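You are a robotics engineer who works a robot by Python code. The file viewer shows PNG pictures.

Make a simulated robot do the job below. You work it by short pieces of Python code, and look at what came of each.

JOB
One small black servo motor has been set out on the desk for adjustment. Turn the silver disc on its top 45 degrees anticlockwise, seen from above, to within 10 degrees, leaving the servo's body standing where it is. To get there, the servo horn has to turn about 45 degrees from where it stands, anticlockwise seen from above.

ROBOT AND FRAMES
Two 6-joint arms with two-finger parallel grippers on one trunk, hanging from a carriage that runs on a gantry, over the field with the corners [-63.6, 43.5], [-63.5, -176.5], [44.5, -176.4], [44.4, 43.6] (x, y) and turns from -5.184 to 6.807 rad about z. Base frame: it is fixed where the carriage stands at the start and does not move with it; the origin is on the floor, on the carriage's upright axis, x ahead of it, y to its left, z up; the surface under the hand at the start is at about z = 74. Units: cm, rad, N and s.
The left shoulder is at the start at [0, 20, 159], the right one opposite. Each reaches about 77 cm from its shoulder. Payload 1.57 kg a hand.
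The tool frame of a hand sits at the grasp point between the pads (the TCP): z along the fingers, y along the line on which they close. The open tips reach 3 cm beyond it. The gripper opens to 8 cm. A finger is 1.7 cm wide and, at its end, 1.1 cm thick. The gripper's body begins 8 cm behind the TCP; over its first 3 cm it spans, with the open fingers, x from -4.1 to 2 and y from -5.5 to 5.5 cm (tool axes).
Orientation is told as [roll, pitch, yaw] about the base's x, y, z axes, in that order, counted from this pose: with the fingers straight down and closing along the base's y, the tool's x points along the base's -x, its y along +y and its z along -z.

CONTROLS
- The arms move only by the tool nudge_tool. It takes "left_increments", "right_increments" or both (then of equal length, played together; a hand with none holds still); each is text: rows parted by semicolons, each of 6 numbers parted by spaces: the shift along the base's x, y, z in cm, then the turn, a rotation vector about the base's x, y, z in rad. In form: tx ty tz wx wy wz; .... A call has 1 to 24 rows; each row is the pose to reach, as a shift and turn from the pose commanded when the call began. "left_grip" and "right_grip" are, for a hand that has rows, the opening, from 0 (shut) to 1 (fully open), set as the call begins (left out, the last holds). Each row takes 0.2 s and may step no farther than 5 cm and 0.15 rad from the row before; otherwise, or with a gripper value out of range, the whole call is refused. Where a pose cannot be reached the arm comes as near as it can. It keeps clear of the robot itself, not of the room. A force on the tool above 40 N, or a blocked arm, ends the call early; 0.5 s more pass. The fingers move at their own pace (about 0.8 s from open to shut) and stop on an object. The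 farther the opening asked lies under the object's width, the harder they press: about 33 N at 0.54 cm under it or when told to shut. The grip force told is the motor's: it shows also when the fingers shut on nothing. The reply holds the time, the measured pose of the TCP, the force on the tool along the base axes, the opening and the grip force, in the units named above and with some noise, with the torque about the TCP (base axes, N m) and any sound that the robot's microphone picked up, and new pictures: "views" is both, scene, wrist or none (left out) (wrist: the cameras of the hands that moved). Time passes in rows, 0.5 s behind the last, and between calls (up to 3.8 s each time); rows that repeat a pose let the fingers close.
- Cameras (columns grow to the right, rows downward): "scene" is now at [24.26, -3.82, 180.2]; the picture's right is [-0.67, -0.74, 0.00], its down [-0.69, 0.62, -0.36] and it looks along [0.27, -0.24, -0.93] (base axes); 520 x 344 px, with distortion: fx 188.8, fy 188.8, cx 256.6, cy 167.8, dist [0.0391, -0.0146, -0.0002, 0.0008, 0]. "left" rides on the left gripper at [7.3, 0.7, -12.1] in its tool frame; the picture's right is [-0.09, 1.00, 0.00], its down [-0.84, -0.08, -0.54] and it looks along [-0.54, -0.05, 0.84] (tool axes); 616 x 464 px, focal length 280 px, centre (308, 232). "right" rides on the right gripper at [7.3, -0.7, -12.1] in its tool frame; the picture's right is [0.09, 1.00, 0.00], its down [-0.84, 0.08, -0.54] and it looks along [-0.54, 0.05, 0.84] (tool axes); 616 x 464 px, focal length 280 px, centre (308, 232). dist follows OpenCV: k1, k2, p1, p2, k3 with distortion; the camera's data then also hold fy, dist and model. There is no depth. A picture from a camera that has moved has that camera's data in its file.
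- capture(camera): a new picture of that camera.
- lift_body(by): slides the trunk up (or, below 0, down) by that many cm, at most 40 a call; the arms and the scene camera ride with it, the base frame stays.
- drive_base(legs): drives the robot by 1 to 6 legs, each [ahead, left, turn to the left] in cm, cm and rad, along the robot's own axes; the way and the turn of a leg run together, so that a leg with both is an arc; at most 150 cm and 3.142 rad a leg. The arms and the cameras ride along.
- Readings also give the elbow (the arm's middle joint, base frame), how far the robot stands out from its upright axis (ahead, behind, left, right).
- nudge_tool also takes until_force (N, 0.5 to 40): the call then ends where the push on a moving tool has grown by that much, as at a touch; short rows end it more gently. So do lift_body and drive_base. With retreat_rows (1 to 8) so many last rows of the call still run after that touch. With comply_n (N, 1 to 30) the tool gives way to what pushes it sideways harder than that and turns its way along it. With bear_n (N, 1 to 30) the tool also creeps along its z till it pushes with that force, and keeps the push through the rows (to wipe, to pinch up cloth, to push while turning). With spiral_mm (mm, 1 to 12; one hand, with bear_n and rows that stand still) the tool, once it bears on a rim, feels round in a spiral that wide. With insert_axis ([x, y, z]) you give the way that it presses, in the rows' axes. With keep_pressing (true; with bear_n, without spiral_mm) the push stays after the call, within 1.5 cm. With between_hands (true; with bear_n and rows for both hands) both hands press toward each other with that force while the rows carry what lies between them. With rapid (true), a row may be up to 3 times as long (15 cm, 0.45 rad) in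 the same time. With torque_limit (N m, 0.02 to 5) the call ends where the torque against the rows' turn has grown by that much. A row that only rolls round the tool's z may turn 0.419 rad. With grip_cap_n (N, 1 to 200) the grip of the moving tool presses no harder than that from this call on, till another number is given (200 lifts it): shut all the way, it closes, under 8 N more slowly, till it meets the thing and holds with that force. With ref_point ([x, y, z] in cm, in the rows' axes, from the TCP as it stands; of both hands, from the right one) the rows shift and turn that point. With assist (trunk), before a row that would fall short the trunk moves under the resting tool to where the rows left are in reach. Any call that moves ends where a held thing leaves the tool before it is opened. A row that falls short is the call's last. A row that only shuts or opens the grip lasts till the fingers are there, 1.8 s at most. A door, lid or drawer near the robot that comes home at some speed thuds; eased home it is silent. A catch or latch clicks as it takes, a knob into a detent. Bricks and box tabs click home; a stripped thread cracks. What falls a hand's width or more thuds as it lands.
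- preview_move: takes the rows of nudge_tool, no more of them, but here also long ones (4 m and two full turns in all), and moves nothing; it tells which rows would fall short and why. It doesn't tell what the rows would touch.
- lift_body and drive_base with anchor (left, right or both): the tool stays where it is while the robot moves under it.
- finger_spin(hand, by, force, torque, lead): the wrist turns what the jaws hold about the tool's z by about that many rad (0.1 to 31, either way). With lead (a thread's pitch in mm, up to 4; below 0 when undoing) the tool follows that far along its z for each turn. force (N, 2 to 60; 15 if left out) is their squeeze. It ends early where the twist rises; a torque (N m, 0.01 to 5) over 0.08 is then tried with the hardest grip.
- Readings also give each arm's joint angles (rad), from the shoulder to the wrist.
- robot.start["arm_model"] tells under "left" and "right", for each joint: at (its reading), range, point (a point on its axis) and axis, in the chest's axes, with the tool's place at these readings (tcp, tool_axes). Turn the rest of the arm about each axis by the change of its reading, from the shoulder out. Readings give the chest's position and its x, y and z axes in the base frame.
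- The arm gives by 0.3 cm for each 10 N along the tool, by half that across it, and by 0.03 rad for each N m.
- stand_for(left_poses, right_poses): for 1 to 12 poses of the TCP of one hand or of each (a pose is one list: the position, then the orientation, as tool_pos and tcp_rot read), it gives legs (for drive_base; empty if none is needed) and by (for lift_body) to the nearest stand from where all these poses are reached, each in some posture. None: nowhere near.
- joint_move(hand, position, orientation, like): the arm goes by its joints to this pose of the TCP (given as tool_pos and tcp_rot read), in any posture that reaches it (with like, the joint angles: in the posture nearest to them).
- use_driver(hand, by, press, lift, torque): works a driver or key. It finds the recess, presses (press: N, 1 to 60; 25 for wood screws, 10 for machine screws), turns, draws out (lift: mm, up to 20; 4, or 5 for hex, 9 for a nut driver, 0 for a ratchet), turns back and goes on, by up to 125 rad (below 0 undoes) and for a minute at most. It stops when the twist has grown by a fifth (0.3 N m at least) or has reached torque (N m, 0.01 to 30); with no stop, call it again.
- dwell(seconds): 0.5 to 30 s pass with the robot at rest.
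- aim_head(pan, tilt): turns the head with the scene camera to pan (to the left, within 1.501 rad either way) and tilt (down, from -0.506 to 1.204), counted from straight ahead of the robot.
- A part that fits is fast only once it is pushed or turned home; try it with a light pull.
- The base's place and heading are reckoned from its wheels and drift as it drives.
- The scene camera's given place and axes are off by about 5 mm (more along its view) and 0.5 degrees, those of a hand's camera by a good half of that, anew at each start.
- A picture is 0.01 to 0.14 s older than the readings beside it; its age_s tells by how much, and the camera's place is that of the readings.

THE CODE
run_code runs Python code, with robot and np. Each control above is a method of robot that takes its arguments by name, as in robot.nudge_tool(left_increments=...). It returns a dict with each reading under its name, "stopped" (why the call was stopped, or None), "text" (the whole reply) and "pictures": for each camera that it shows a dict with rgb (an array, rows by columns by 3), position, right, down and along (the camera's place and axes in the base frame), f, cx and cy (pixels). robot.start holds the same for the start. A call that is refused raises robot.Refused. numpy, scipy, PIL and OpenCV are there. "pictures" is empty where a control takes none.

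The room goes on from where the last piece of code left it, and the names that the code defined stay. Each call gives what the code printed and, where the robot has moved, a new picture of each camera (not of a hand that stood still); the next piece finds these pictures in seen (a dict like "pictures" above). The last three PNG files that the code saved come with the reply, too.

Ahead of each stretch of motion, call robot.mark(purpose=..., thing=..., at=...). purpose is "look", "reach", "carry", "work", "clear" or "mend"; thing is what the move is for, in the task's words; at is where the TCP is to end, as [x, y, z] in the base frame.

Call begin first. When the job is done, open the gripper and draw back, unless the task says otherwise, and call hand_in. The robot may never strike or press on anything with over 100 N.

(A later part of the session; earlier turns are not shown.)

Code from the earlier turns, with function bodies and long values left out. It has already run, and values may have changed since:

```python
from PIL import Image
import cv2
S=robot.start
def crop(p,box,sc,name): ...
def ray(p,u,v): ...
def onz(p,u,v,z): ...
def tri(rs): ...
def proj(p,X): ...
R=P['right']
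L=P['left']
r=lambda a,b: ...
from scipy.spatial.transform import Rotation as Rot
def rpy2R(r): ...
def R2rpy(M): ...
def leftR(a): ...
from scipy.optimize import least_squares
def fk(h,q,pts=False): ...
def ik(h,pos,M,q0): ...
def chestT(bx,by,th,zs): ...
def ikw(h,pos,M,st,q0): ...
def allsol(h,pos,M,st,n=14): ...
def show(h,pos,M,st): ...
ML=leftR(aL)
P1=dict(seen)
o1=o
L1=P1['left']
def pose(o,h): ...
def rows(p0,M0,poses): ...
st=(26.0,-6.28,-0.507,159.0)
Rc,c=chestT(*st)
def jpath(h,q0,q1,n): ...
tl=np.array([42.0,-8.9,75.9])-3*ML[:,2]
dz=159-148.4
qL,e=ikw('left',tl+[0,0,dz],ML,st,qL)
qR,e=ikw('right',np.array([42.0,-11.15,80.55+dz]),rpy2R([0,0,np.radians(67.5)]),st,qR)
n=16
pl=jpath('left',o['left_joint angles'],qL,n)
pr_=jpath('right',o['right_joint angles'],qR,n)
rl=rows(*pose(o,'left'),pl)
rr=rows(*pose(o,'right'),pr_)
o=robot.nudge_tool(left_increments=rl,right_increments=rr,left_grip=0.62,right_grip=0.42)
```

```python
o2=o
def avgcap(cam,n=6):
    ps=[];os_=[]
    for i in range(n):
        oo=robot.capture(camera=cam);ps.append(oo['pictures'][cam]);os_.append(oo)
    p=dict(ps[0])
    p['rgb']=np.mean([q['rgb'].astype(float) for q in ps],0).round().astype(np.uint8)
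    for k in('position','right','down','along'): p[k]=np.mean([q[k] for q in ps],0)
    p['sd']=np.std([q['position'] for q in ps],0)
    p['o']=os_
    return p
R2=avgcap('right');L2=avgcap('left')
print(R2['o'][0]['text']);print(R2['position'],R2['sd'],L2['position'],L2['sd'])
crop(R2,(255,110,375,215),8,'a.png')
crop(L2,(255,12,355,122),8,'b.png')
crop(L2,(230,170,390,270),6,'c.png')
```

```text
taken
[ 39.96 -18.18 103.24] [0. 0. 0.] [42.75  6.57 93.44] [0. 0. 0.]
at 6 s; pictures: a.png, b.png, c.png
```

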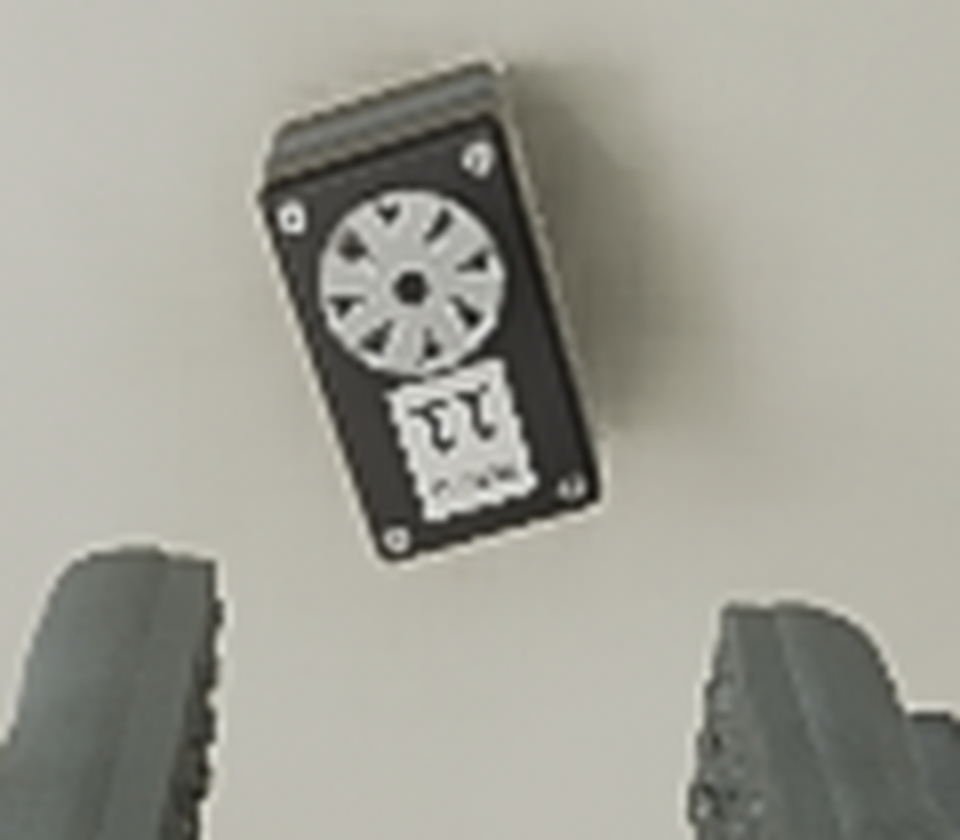

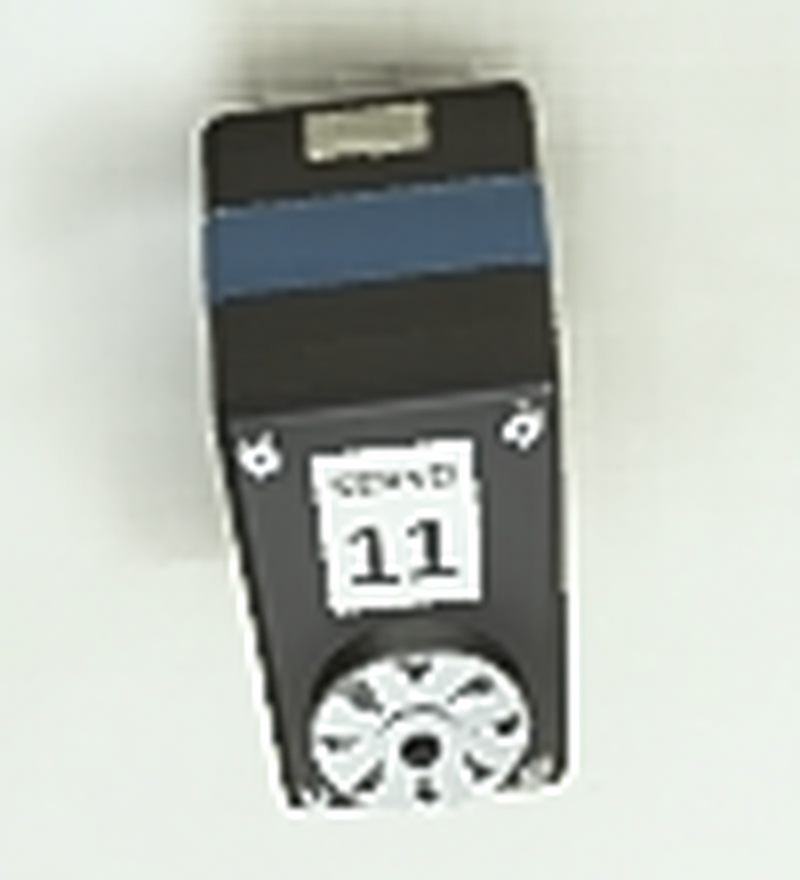

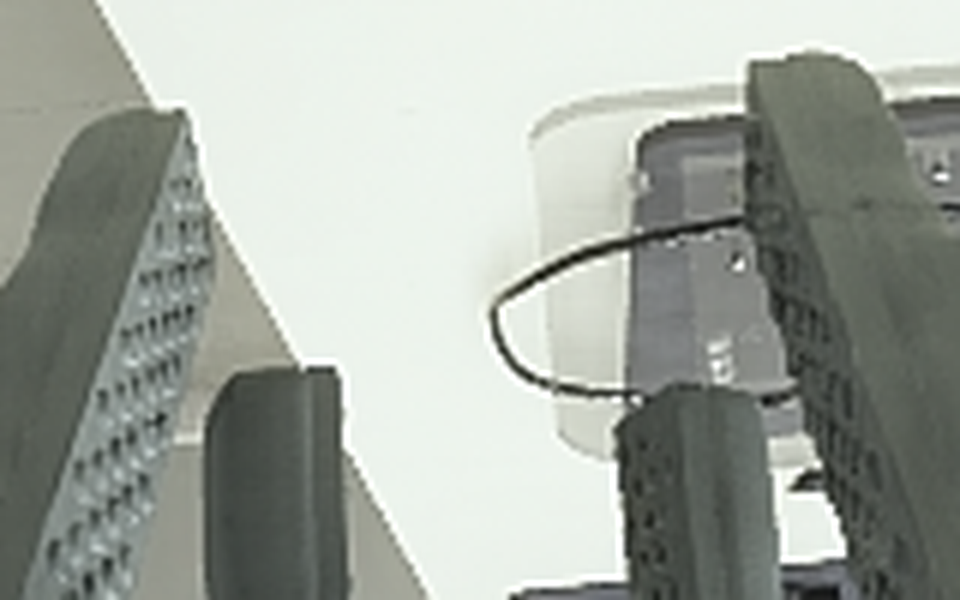

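```python
ra=lambda a,b:(255+a/8-.5,110+b/8-.5)
lb=lambda a,b:(255+a/8-.5,12+b/8-.5)
lc=lambda a,b:(230+a/6-.5,170+b/6-.5)
feat={'disc':((411,287),(420,750)),'s+x+y':((397,539),(522,429)),'s-x+y':((572,487),(259,460)),'s+x-y':((292,217),(538,772)),'s-x-y':((478,159),(314,797)),
'lab+x+y':((426,522),(472,438)),'lab-x+y':((537,487),(311,455)),'lab+x-y':((386,392),(482,598)),'lab-x-y':((500,359),(332,612))}
for k,(a,b) in feat.items(): print(k,tri([ray(R2,*ra(*a)),ray(L2,*lb(*b))]))
print('bottom corners',onz(L2,*lb(203,120),74),onz(L2,*lb(528,84),74))
def tips(o,h):
    p,M=pose(o,h);w=o[h+'_opening']/2
    return {(sx,sy):p+M@np.array([sx*.85,sy*w,3]) for sy in(-1,1) for sx in (1,-1)}
for nm,cam,h in(('R sees R',R2,'right'),('L sees R',L2,'right'),('L sees L',L2,'left'),('R sees L',R2,'left')):
    print(nm,{k:proj(cam,v) for k,v in tips(o2,h).items()})
print('obs RR',ra(215,562),ra(724,606))
print('obs LL',lc(186,110),lc(216,255),lc(748,61),lc(745,215))
print('obs LR',lc(337,368),lc(677,384),lc(615,425))
print('start R',{k:proj(R,v) for k,v in tips(S,'right').items()})
print('start L',{k:proj(L,v) for k,v in tips(S,'left').items()})
for h,cam,oo in(('right',R,S),('right',R2,o2),('left',L,S),('left',L2,o2)):
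    p,M=pose(oo,h);print(h,M.T@(cam['position']-p),M.T@cam['right'],M.T@cam['along'])
crop(L,(190,170,270,250),8,'a.png');crop(L,(360,160,440,240),8,'b.png');crop(R2,(245,170,385,270),7,'c.png')
```

```text
disc (array([ 42.316, -11.435,  77.29 ]), [np.float64(0.049427920023734535), np.float64(0.04942792002373928)])
s+x+y (array([43.455, -8.379, 76.781]), [np.float64(0.054264260170385895), np.float64(0.05426426017039508)])
s-x+y (array([41.184, -8.398, 76.784]), [np.float64(0.04465826094649735), np.float64(0.04465826094648701)])
s+x-y (array([ 43.464, -12.468,  76.789]), [np.float64(0.0778599216232106), np.float64(0.07785992162321448)])
s-x-y (array([ 41.182, -12.465,  76.824]), [np.float64(0.02828664005302322), np.float64(0.0282866400530278)])
lab+x+y (array([43.037, -8.466, 76.725]), [np.float64(0.04068396532773135), np.float64(0.04068396532771366)])
lab-x+y (array([41.616, -8.489, 76.688]), [np.float64(0.05895141244187637), np.float64(0.058951412441886966)])
lab+x-y (array([ 43.025, -10.185,  76.748]), [np.float64(0.05209020161292397), np.float64(0.05209020161291502)])
lab-x-y (array([ 41.607, -10.169,  76.74 ]), [np.float64(0.05653595343753945), np.float64(0.056535953437540205)])
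bottom corners [40.988 -7.462 74.   ] [43.799 -7.485 74.   ]
R sees R {(1, -1): array([282.287, 182.918]), (-1, -1): array([281.088, 208.823]), (1, 1): array([340.478, 188.033]), (-1, 1): array([336.197, 213.421])}
L sees R {(1, -1): array([329.946, 239.656]), (-1, -1): array([339.856, 232.269]), (1, 1): array([283.135, 238.22 ]), (-1, 1): array([289.509, 230.246])}
L sees L {(1, -1): array([265.577, 191.783]), (-1, -1): array([270.3  , 216.718]), (1, 1): array([350.504, 184.615]), (-1, 1): array([350.764, 210.3  ])}
R sees L {(1, -1): array([354.647, 212.605]), (-1, -1): array([352.897, 203.567]), (1, 1): array([286.991, 230.364]), (-1, 1): array([279.564, 223.207])}
obs RR (281.375, 179.75) (345.0, 185.25)
obs LL (260.5, 187.83333333333334) (265.5, 212.0) (354.1666666666667, 179.66666666666666) (353.6666666666667, 205.33333333333334)
obs LR (285.6666666666667, 230.83333333333334) (342.3333333333333, 233.5) (332.0, 240.33333333333331)
start R {(1, -1): array([240.193, 180.224]), (-1, -1): array([241.306, 206.508]), (1, 1): array([377.49 , 191.841]), (-1, 1): array([371.304, 216.892])}
start L {(1, -1): array([234.35 , 191.498]), (-1, -1): array([240.695, 216.304]), (1, 1): array([370.014, 179.772]), (-1, 1): array([369.244, 205.769])}
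right [  7.379  -0.723 -12.067] [ 0.091  0.996 -0.002] [-0.54   0.051  0.84 ]
right [  7.339  -0.767 -12.132] [0.093 0.996 0.003] [-0.54   0.048  0.841]
left [  7.399   0.975 -12.276] [-0.092  0.996 -0.001] [-0.54  -0.049  0.841]
left [  7.544   0.652 -12.167] [-0.091  0.996  0.001] [-0.539 -0.051  0.841]
at 6 s; pictures: a.png, b.png, c.png
```

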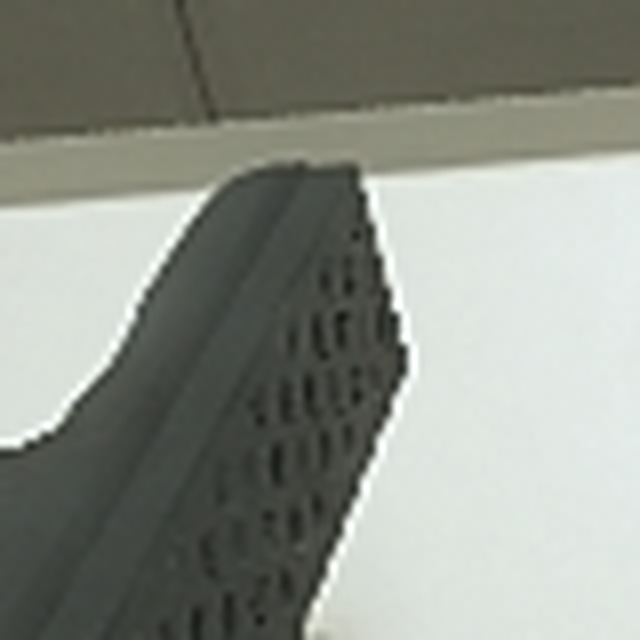

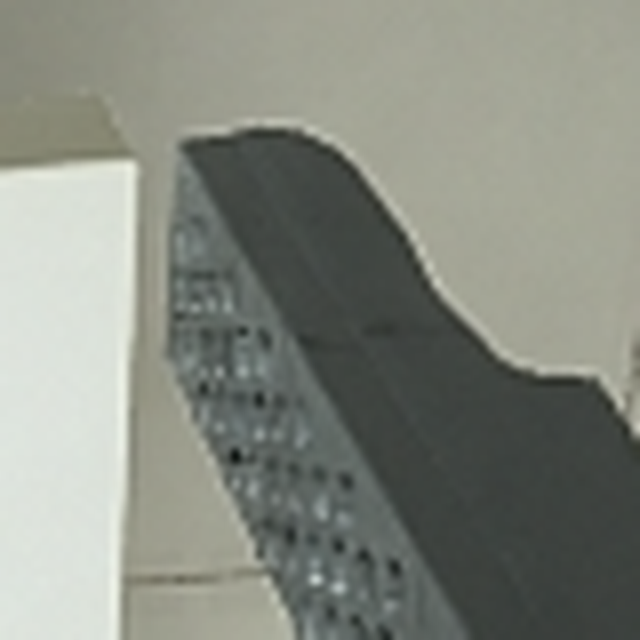

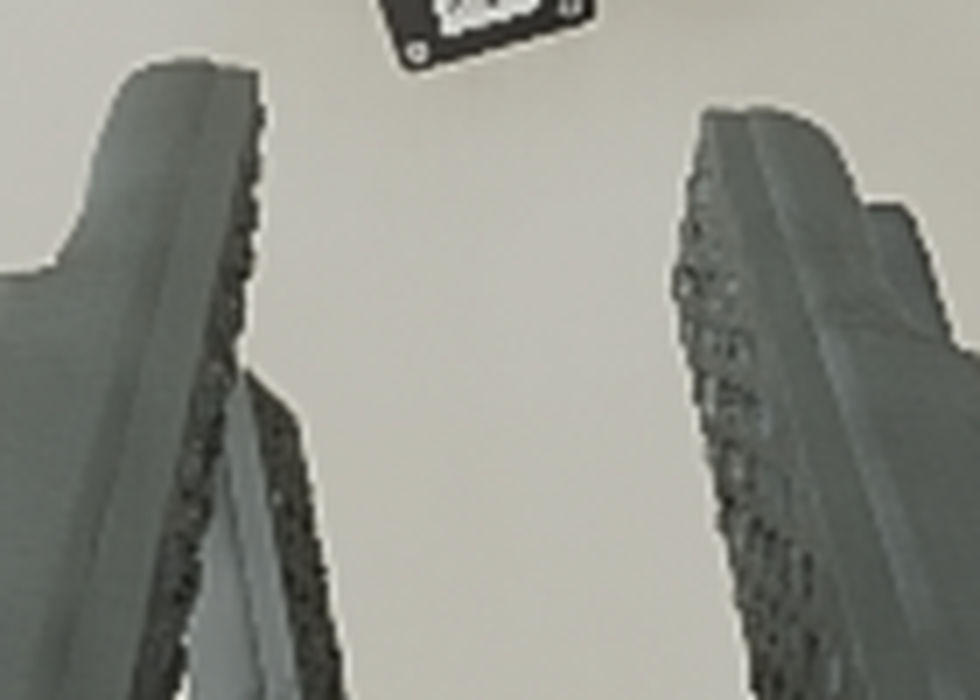

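```python
import copy
shots={'R0':(R,S,'right',0),'L0':(L,S,'left',0),'L1':(L1,o1,'left',1),'R2':(R2,o2,'right',1),'L2':(L2,o2,'left',1)}
obs=[]
for k,(a,b) in feat.items():
    if k.startswith('lab'): continue
    obs+= [('R2',k,ra(*a),.35),('L2',k,lb(*b),.35 if '-y' not in k else .6)]
obs+=[('R0','disc',r(328,398),.4),('R0','s-x-y',r(263,295),.4),('R0','s-x+y',r(580,316),.4),('R0','s+x+y',r(520,480),.4),('R0','s+x-y',r(207,458),.4)]
l1=lambda a,b:(255+a/12-.5,b/12-.5)
obs+=[('L1','disc',l1(382,5),.5),('L1','s+x-y',l1(362,297),.4)]
obs+=[('L2','b-x+y',lb(200,120),.7),('L2','b+x+y',lb(530,82),.7),('R0','b-x-y',r(160,175),.7),('R0','b-x+y',r(510,200),.8),('R0','b+x-y',r(102,362),.8),('R2','b+x-y',ra(272,125),.8),('R2','b-x-y',ra(493,58),.8)]
# fingertips: (hand,sx,sy)
obs+=[('R2',('right',1,-1),ra(215,562),.5),('R2',('right',1,1),ra(724,606),.5),('R2',('right',-1,1),(245+673/7-.5,170+288/7-.5),.9),
('L2',('left',1,-1),lc(186,110),.5),('L2',('left',-1,-1),lc(216,255),.9),('L2',('left',1,1),lc(748,61),.5),('L2',('left',-1,1),lc(745,215),.9),
('L2',('right',-1,1),lc(337,368),.5),('L2',('right',-1,-1),lc(677,386),.8),('L2',('right',1,-1),lc(615,425),.8),
('R2',('left',1,1),(245+243/7-.5,170+368/7-.5),30),('R2',('left',-1,1),(245+243/7-.5,170+368/7-.5),1.0),
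('R0',('right',1,-1),(150+543/6-.5,160+98/6-.5),.5),('R0',('right',-1,-1),(150+549/6-.5,160+250/6-.5),.9),('R0',('right',1,1),(365+125/6-.5,170+117/6-.5),.5),('R0',('right',-1,1),(365+85/6-.5,170+260/6-.5),.7),
('L0',('left',1,-1),(190+357/8-.5,170+165/8-.5),.5),('L0',('left',-1,-1),(190+409/8-.5,170+365/8-.5),.8),('L0',('left',1,1),(360+180/8-.5,160+142/8-.5),.5),('L0',('left',-1,1),(360+167/8-.5,160+355/8-.5),.9)]
def BA(shots,obs,verbose=True):
    pri={'cr':(np.zeros(6),[.3,.3,.4,.005,.005,.005]),'cl':(np.zeros(6),[.3,.3,.4,.005,.005,.005]),'drift':(np.zeros(3),[.3,.3,.01]),
     'sv':([42.2,-11.3,74,0],[2,2,.3,.1]),'dim':([1.1,-1.0,3.0,3.4,.5,.32,.03],[.2,.3,.3,.3,.3,.1,.03]),'fg':([3,.1,.85],[.3,.1,.05]),'f':([1,1],[.003,.003])}
    for k in shots: pri['n'+k]=(np.zeros(6),[.06,.06,.06,.0015,.0015,.0015]);
    for k in shots:
        for h in('left','right'): pri['t'+k+h]=(np.zeros(3),[.07]*3)
    sl={};i=0
    for k,(m,s) in pri.items(): sl[k]=slice(i,i+len(m));i+=len(m)
    mu=np.concatenate([np.array(v[0],float) for v in pri.values()]);sg=np.concatenate([v[1] for v in pri.values()])
    def cam(x,k):
        p,oo,h,ph=shots[k];A=np.c_[p['right'],p['down'],p['along']];d=x[sl['c'+h[0]]]+x[sl['n'+k]]
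        A2=A@cv2.Rodrigues(d[3:])[0]
        return dict(position=p['position']+A@d[:3],right=A2[:,0],down=A2[:,1],along=A2[:,2],f=p['f']*x[sl['f']][int(h=='left')],cx=p['cx']-.5,cy=p['cy']-.5,rgb=p['rgb'])
    def pt(x,k,f):
        p,oo,h,ph=shots[k]
        if isinstance(f,tuple):
            z,g,w=x[sl['fg']];pp,M=pose(oo,f[0]);return pp+x[sl['t'+k+f[0]]]+M@np.array([f[1]*w,f[2]*(oo[f[0]+'_opening']/2+g),z])
        sx,y0,y1,H,dh,m,sh=x[sl['dim']];X,Y,Z,a=x[sl['sv']]
        if f=='disc': v=[0,0,H+dh]
        else:
            e=m if f[0]=='b' else 0
            v=[(sx+e)*(1 if '+x' in f else -1),y1+e if '+y' in f else y0-e,0 if f[0]=='b' else H+sh]
        v=Rot.from_euler('z',a).apply(v)+[X,Y,Z]
        if ph==0:
            d=x[sl['drift']];v=Rot.from_euler('z',d[2]).apply(v-[26,-6,0])+[26+d[0],-6+d[1],0]
        return v
    def res(x):
        cs={k:cam(x,k) for k in shots}
        return np.concatenate([(proj(cs[k],pt(x,k,f))-uv)/s for k,f,uv,s in obs]+[(x-mu)/sg])
    s=least_squares(res,mu,x_scale=sg);x=s.x;cov=np.linalg.inv(s.jac.T@s.jac);sd=np.sqrt(np.diag(cov))
    if verbose:
        for k in('cr','cl','drift','sv','dim','fg','f'): print(k,x[sl[k]],'+-',sd[sl[k]])
        e=s.fun[:2*len(obs)].reshape(-1,2);print('rms',np.sqrt((e**2).mean()),[(ob[0],ob[1],ee) for ob,ee in zip(obs,e) if np.abs(ee).max()>2])
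    return {k:x[sl[k]] for k in sl},{k:cam(x,k) for k in shots}
X,cams=BA(shots,obs)
```

```text
cr [-0.169  0.198  0.203 -0.     0.    -0.002] +- [0.093 0.117 0.181 0.004 0.004 0.003]
cl [-0.113  0.099  0.613 -0.     0.002  0.001] +- [0.092 0.116 0.165 0.004 0.004 0.003]
drift [0.078 0.046 0.006] +- [0.115 0.162 0.007]
sv [ 42.388 -11.365  74.054   0.003] +- [0.043 0.06  0.116 0.005]
dim [ 1.088 -0.998  2.962  3.398  0.487  0.329  0.03 ] +- [0.012 0.024 0.032 0.065 0.046 0.022 0.03 ]
fg [2.846 0.138 0.809] +- [0.117 0.021 0.013]
f [1.    1.001] +- [0.003 0.003]
rms 0.40028573441474574 []
at 6 s; pictures: none, as the robot has not moved
```

```python
robot.mark(purpose="reach",thing="servo motor: body (left hand) and silver disc (right hand)",at=[42.39,-11.37,80.5])
o=robot.lift_body(by=-10.5,until_force=4)
print(o['text']);o3=o
R3=avgcap('right');L3=avgcap('left')
crop(R3,(255,150,375,270),8,'a.png')
crop(L3,(250,135,370,255),8,'b.png')
```

```text
clock: 12.7
left_tool_pos: [42.03, -7.01, 78.33]
left_tcp_rot: [0.001, -0.691, -1.57]
left_contact_force: [-0.5, -0.1, 0.2]
left_wrist_torque: [0.0, 0.0, 0.0]
left_opening: 5.0
left_gripper_force: 0.1
left_joint angles: [-0.04, -0.112, 0.0, 0.574, 1.489, -0.578, -2.375]
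left_elbow: [35.8, 11.4, 118.17]
right_tool_pos: [42.07, -11.19, 80.61]
right_tcp_rot: [0.001, 0.004, 1.181]
right_contact_force: [-0.2, 0.2, -0.3]
right_wrist_torque: [0.02, 0.01, -0.01]
right_opening: 3.4
right_gripper_force: 0.1
right_joint angles: [-0.958, 0.332, 0.0, 0.524, -0.003, -0.857, -0.728]
right_elbow: [27.88, -17.73, 121.03]
trunk travel left (down, up): [-48.5, 15.1]
robot x, y, heading: [25.95, -6.3, -0.51]
stands out: [28.6, 9.4, 26.5, 28.8]
chest position: [26.03, -6.27, 148.67]
chest axes: [[0.8739, -0.4861, 0.0], [0.4861, 0.8739, 0.0], [0.0, 0.0, 1.0]]
head pan, tilt: [-0.731, 1.201]
at 13 s; pictures: scene, right, left, a.png, b.png
```

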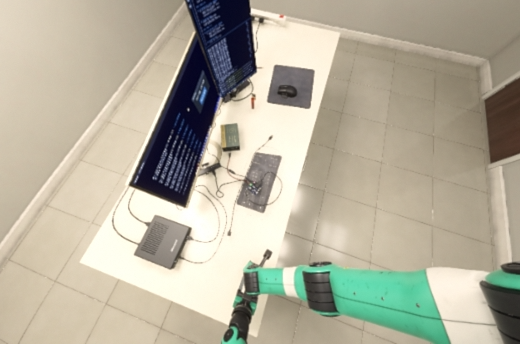

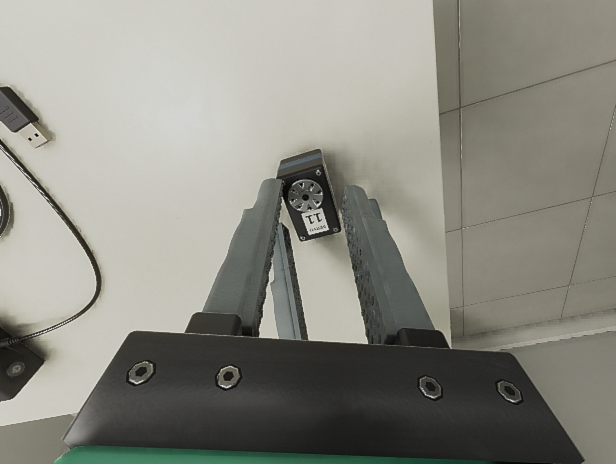

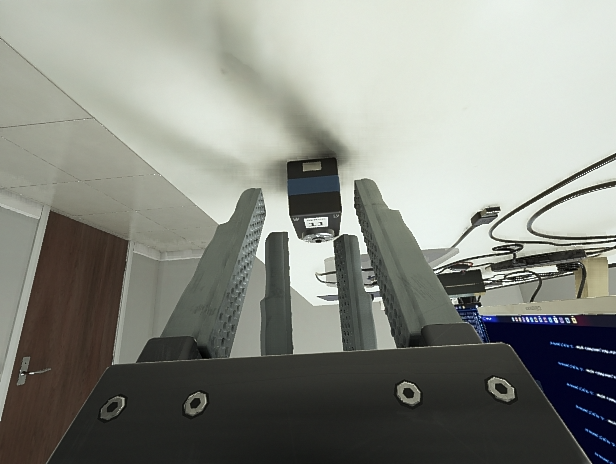

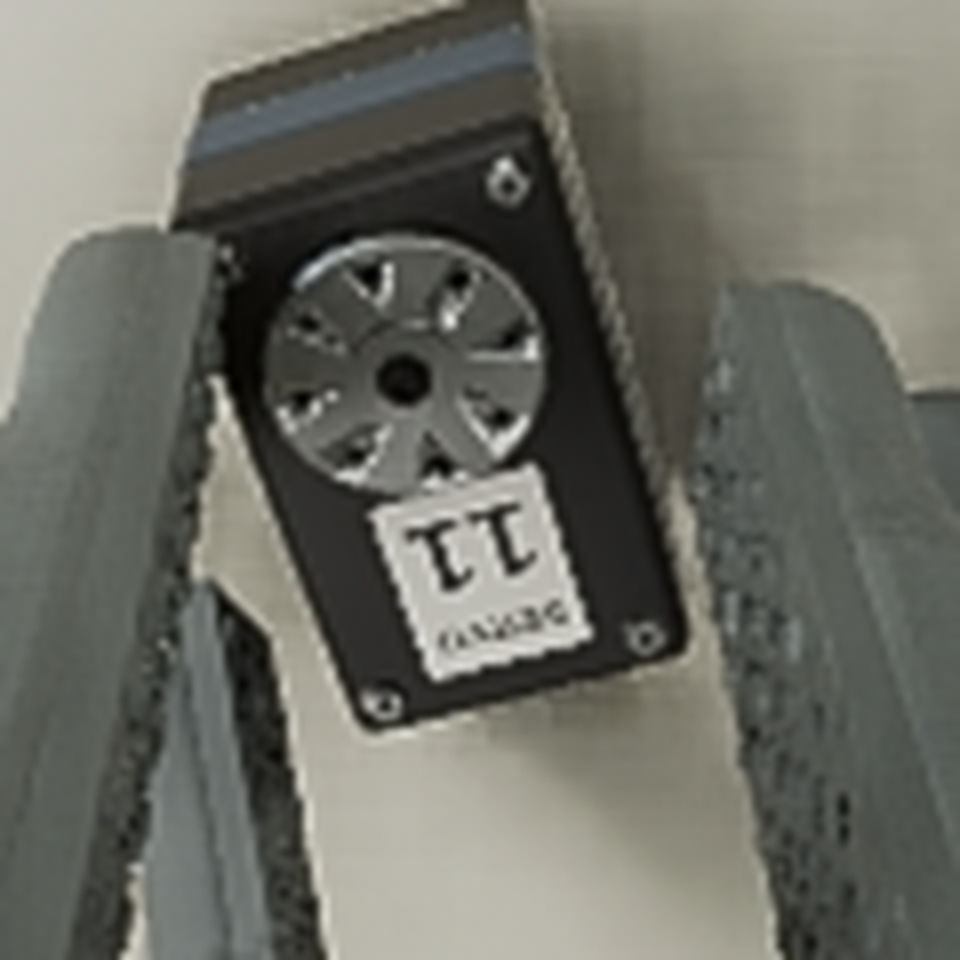

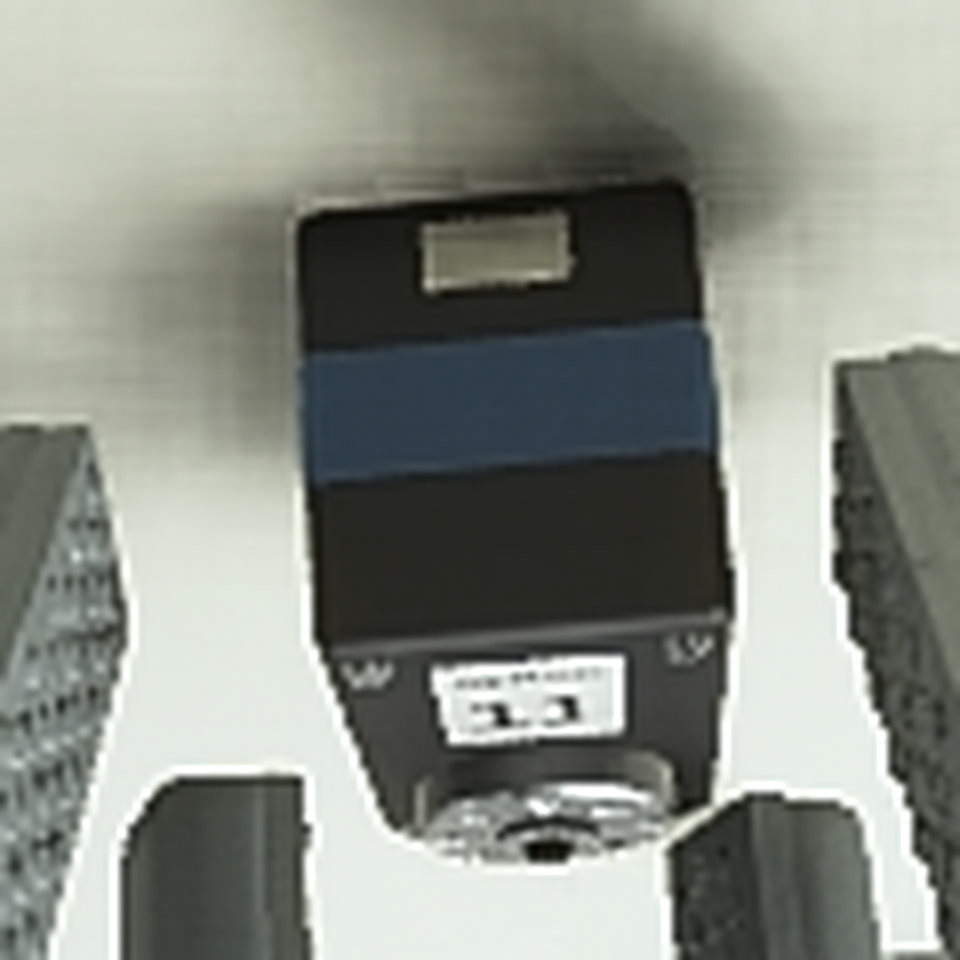

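```python
r3=lambda a,b:(255+a/8-.5,150+b/8-.5)
l3=lambda a,b:(250+a/8-.5,135+b/8-.5)
shots.update(R3=(R3,o3,'right',1),L3=(L3,o3,'left',1))
obs3=obs+[('R3','disc',r3(405,376),.4),('R3','s-x-y',r3(507,184),.35),('R3','s-x+y',r3(645,636),.35),('R3','s+x+y',r3(382,705),.35),('R3','b+x-y',r3(207,80),.8),
('R3',('right',1,-1),r3(215,237),.5),('R3',('right',1,1),r3(722,285),.5),('R3',('left',-1,1),r3(208,580),1),
('L3','disc',l3(545,826),.5),('L3','s-x+y',l3(368,674),.4),('L3','s+x+y',l3(688,648),.4),('L3','b-x+y',l3(296,214),.7),('L3','b+x+y',l3(692,178),.7),
('L3',('left',1,-1),l3(90,425),.5),('L3',('left',-1,-1),l3(130,620),.9),('L3',('left',1,1),l3(836,361),.5),('L3',('left',-1,1),l3(835,565),.9),
('L3',('right',-1,1),l3(302,776),.5),('L3',('right',-1,-1),l3(750,795),.6),('L3',('right',1,-1),l3(667,848),.8)]
X,cams=BA(shots,obs3)
for k in('R3','L3'):
    for h in('left','right'):
        p,M=pose(o3,h);print(k,h,'tip',p+X['t'+k+h]+M[:,2]*X['fg'][0])
print('top',X['sv'][2]+X['dim'][3])
def topview(cam,cxy,z,half=2.0,n=500):
    g=np.linspace(-half,half,n);xx,yy=np.meshgrid(g,-g)
    uv=proj(cam,np.stack([cxy[0]+xx,cxy[1]+yy,np.full_like(xx,z)],-1)).astype(np.float32)
    return cv2.remap(cam['rgb'],uv[...,0],uv[...,1],cv2.INTER_CUBIC)
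zd=X['sv'][2]+X['dim'][3]+X['dim'][4]
Image.fromarray(np.hstack([topview(cams[k],X['sv'][:2],zd) for k in('R2','L2','R3')])).save('a.png')
```

```text
cr [-0.159  0.215  0.27  -0.001  0.    -0.003] +- [0.077 0.092 0.14  0.004 0.003 0.003]
cl [-0.079  0.007  0.637 -0.003  0.002 -0.   ] +- [0.08  0.093 0.13  0.004 0.004 0.002]
drift [ 0.073 -0.012  0.006] +- [0.108 0.148 0.007]
sv [ 42.391 -11.346  74.152   0.002] +- [0.028 0.044 0.08  0.004]
dim [ 1.087 -1.008  2.944  3.38   0.436  0.321  0.03 ] +- [0.009 0.019 0.025 0.046 0.038 0.016 0.03 ]
fg [2.832 0.122 0.805] +- [0.09  0.015 0.011]
f [1. 1.] +- [0.003 0.003]
rms 0.4524772336829567 []
R3 left tip [42.055 -8.817 76.152]
R3 right tip [ 42.017 -11.213  77.754]
L3 left tip [42.054 -8.834 76.13 ]
L3 right tip [ 42.019 -11.213  77.826]
top 77.53285906986945
at 13 s; pictures: a.png
```

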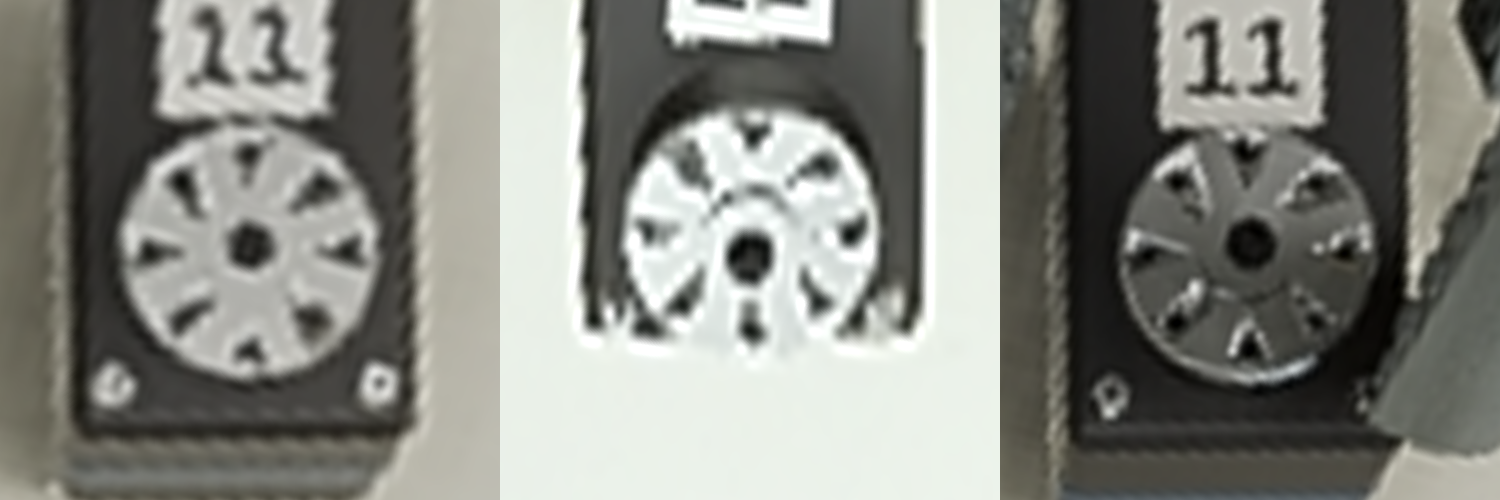

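```python
li="0.17 -0.2 -0.05 0 0 0; 0.33 -0.4 -0.1 0 0 0";ri="0.2 -0.07 -0.05 0 0 0; 0.37 -0.13 -0.17 0 0 0"
pv=robot.preview_move(left_increments=li,right_increments=ri)['text'];print(pv)
if 'every row' in pv:
    robot.mark(purpose="reach",thing="servo's body",at=[42.39,-7.4,78.2])
    o=robot.nudge_tool(left_increments=li,right_increments=ri,until_force=4)
    print(o['text'])
    if not o['stopped']:
        o=robot.nudge_tool(left_increments="0 0 0 0 0 0",left_grip=0,grip_cap_n=20)
        print(o['text'])
    o4=o
    R4=avgcap('right');L4=avgcap('left')
    crop(R4,(255,150,375,270),8,'a.png')
    crop(L4,(250,135,370,255),8,'b.png')
```

```text
every row is in reach
clock: 13.8
left_tool_pos: [42.38, -7.37, 78.26]
left_tcp_rot: [0.002, -0.694, -1.575]
left_contact_force: [0.3, 0.4, 0.3]
left_wrist_torque: [0.04, -0.05, 0.05]
left_opening: 5.0
left_gripper_force: 0.0
left_joint angles: [-0.065, -0.098, 0.0, 0.56, 1.51, -0.567, -2.374]
left_elbow: [36.02, 10.97, 118.3]
right_tool_pos: [42.48, -11.45, 80.4]
right_tcp_rot: [0.001, 0.002, 1.181]
right_contact_force: [0.1, 0.4, -0.5]
right_wrist_torque: [0.02, 0.04, 0.02]
right_opening: 3.4
right_gripper_force: 0.0
right_joint angles: [-0.949, 0.372, 0.0, 0.442, -0.003, -0.815, -0.737]
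right_elbow: [29.18, -17.61, 121.36]
left joints allow a turn about the tool's z of: [0.524, -5.411]
right joints allow a turn about the tool's z of: [3.665, -2.269]
trunk travel left (down, up): [-48.5, 15.1]
robot x, y, heading: [25.95, -6.3, -0.51]
stands out: [28.6, 9.4, 26.7, 28.8]
chest position: [26.07, -6.13, 148.58]
chest axes: [[0.8739, -0.486, 0.0], [0.486, 0.8739, 0.0], [0.0, 0.0, 1.0]]
head pan, tilt: [-0.731, 1.201]
clock: 15.2
left_tool_pos: [42.36, -7.37, 78.26]
left_tcp_rot: [0.002, -0.694, -1.575]
left_contact_force: [-0.5, 0.1, 1.6]
left_mean force: [-0.14, -0.16, -0.09]
left_wrist_torque: [-0.02, 0.03, 0.04]
left_opening: 2.82
left_gripper_force: 19.1
left_joint angles: [-0.066, -0.098, 0.0, 0.562, 1.51, -0.567, -2.374]
left_elbow: [36.02, 10.97, 118.3]
right_tool_pos: [42.47, -11.45, 80.4]
right_tcp_rot: [0.001, 0.004, 1.181]
right_contact_force: [0.3, 0.3, 1.6]
right_mean force: [0.2, 0.24, 0.04]
right_wrist_torque: [-0.02, -0.02, 0.02]
right_opening: 3.4
right_gripper_force: 0.0
right_joint angles: [-0.949, 0.372, 0.0, 0.443, -0.003, -0.815, -0.737]
right_elbow: [29.18, -17.61, 121.36]
left joints allow a turn about the tool's z of: [0.524, -5.411]
trunk travel left (down, up): [-48.5, 15.1]
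robot x, y, heading: [25.95, -6.3, -0.51]
stands out: [28.6, 9.4, 26.7, 28.8]
chest position: [26.08, -6.13, 148.58]
chest axes: [[0.8739, -0.486, 0.0], [0.486, 0.8739, 0.0], [0.0, 0.0, 1.0]]
head pan, tilt: [-0.731, 1.201]
at 15 s; pictures: scene, right, left, a.png, b.png
```

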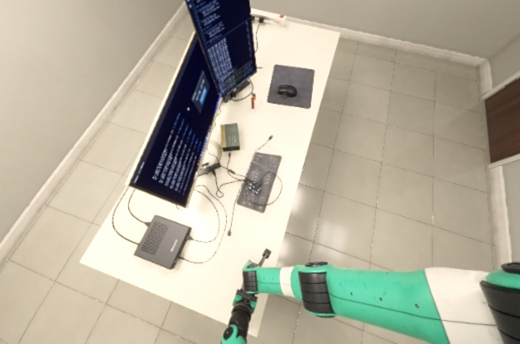

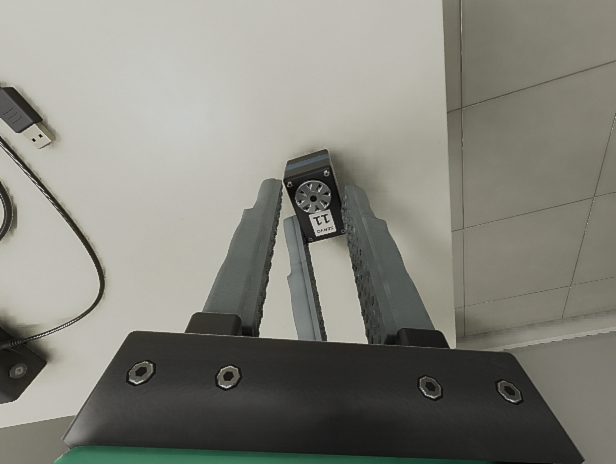

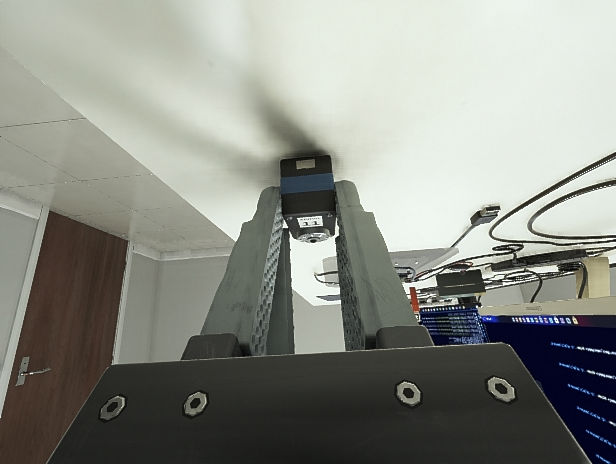

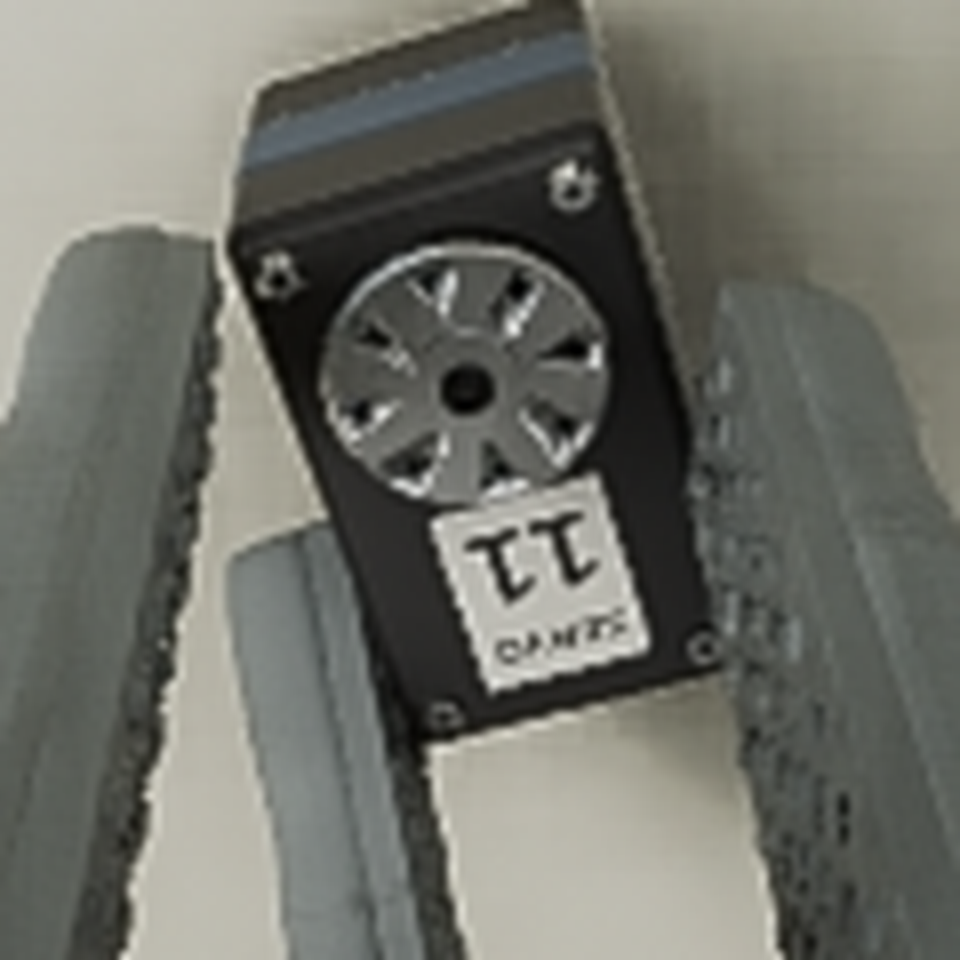

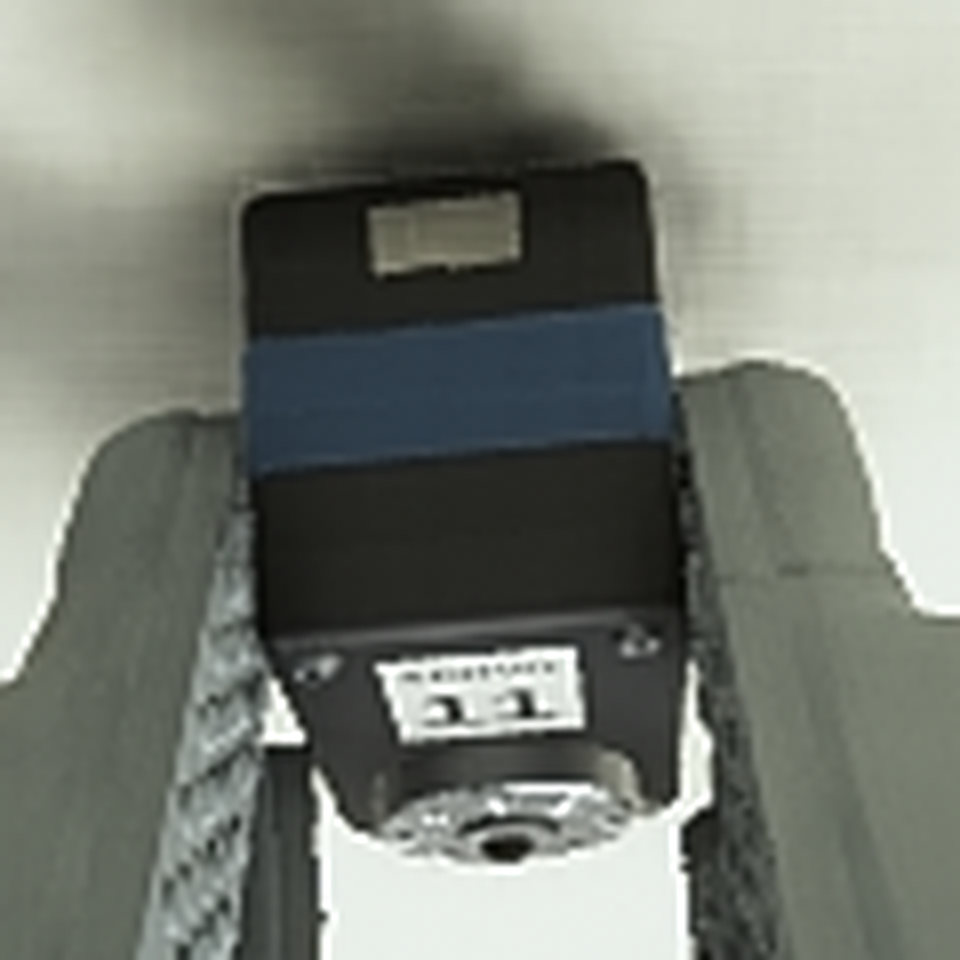

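```python
shots.update(R4=(R4,o4,'right',1),L4=(L4,o4,'left',1))
obs4=obs3+[('R4','disc',r3(466,388),.4),('R4','s-x-y',r3(573,187),.35),('R4','s-x+y',r3(705,647),.35),('R4','s+x+y',r3(444,718),.35),('R4','s+x-y',r3(277,278),.35),
('R4',('right',1,-1),r3(215,240),.5),('R4',('right',1,1),r3(722,285),.5),
('L4','disc',l3(510,826),.5),('L4','s-x+y',l3(317,668),.4),('L4','s+x+y',l3(640,641),.4),('L4','b-x+y',l3(240,198),.7),('L4','b+x+y',l3(643,157),.7),
('L4',('right',-1,1),l3(309,744),.5)]
X,cams=BA(shots,obs4)
for k in('R4','L4'):
    p,M=pose(o4,'right');print(k,'tip',p+X['t'+k+'right']+M[:,2]*X['fg'][0])
print('top',X['sv'][2]+X['dim'][3])
for a,b in [((490,694),(577,648)),((652,646),(378,663)),((431,514),(586,729)),((598,474),(402,741))]:
    print('label',tri([ray(cams['R4'],*r3(*a)),ray(cams['L4'],*l3(*b))]))
for v in (742,785):
    oo,d=ray(cams['L4'],*l3(505,v));print('disc near edge',oo+d*(X['sv'][1]+1.025-oo[1])/d[1])
```

```text
cr [-0.156  0.157  0.309 -0.     0.    -0.003] +- [0.07  0.085 0.132 0.003 0.003 0.003]
cl [-0.034 -0.02   0.668 -0.003  0.001 -0.001] +- [0.074 0.089 0.122 0.004 0.004 0.002]
drift [0.047 0.011 0.005] +- [0.105 0.146 0.007]
sv [ 42.397 -11.357  74.14    0.006] +- [0.024 0.038 0.074 0.004]
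dim [ 1.086 -1.022  2.931  3.384  0.428  0.32   0.031] +- [0.007 0.017 0.023 0.041 0.036 0.014 0.03 ]
fg [2.846 0.116 0.802] +- [0.084 0.014 0.011]
f [1. 1.] +- [0.003 0.003]
rms 0.4848888248552856 []
R4 tip [ 42.458 -11.358  77.576]
L4 tip [ 42.412 -11.455  77.559]
top 77.5236908685697
label (array([43.036, -8.503, 77.546]), [np.float64(0.0006847467198701783), np.float64(0.0006847467198763431)])
label (array([41.695, -8.55 , 77.518]), [np.float64(0.0033671126173781167), np.float64(0.003367112617377418)])
label (array([ 43.037, -10.21 ,  77.548]), [np.float64(0.02738583849416658), np.float64(0.027385838494156094)])
label (array([ 41.707, -10.171,  77.543]), [np.float64(0.005416986307183417), np.float64(0.0054169863071885)])
disc near edge [ 42.456 -10.332  77.562]
disc near edge [ 42.434 -10.332  77.897]
at 15 s; pictures: none, as the robot has not moved
```

```python
robot.mark(purpose="reach",thing="silver disc (servo horn)",at=[42.45,-11.42,80.4])
o=robot.nudge_tool(right_increments="0 0 0 0 0 0",right_grip=0,grip_cap_n=20)
print(o['text']);o5=o
R5=avgcap('right');L5=avgcap('left')
crop(R5,(255,150,375,270),8,'a.png')
crop(L5,(250,135,370,255),8,'b.png')
```

```text
clock: 16.4
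left_tool_pos: [42.39, -7.38, 78.26]
left_tcp_rot: [0.002, -0.694, -1.575]
left_contact_force: [0.8, -0.9, 0.9]
left_mean force: [0.23, -0.25, 1.02]
left_wrist_torque: [0.04, 0.03, 0.03]
left_opening: 2.82
left_gripper_force: 18.7
left_joint angles: [-0.066, -0.098, 0.0, 0.56, 1.51, -0.567, -2.374]
left_elbow: [36.02, 10.97, 118.3]
right_tool_pos: [42.46, -11.44, 80.39]
right_tcp_rot: [0.001, 0.004, 1.181]
right_contact_force: [-0.6, 0.1, 0.6]
right_mean force: [-0.27, 0.17, -0.04]
right_wrist_torque: [-0.02, 0.01, 0.01]
right_opening: 1.9
right_gripper_force: 19.1
right_joint angles: [-0.949, 0.37, 0.0, 0.443, -0.003, -0.817, -0.737]
right_elbow: [28.82, -17.64, 121.59]
right joints allow a turn about the tool's z of: [3.665, -2.269]
trunk travel left (down, up): [-48.5, 15.1]
robot x, y, heading: [25.95, -6.3, -0.51]
stands out: [28.6, 9.4, 26.7, 28.8]
chest position: [26.08, -6.13, 148.58]
chest axes: [[0.8739, -0.4861, 0.0], [0.4861, 0.8739, 0.0], [0.0, 0.0, 1.0]]
head pan, tilt: [-0.731, 1.201]
at 16 s; pictures: scene, right, a.png, b.png
```

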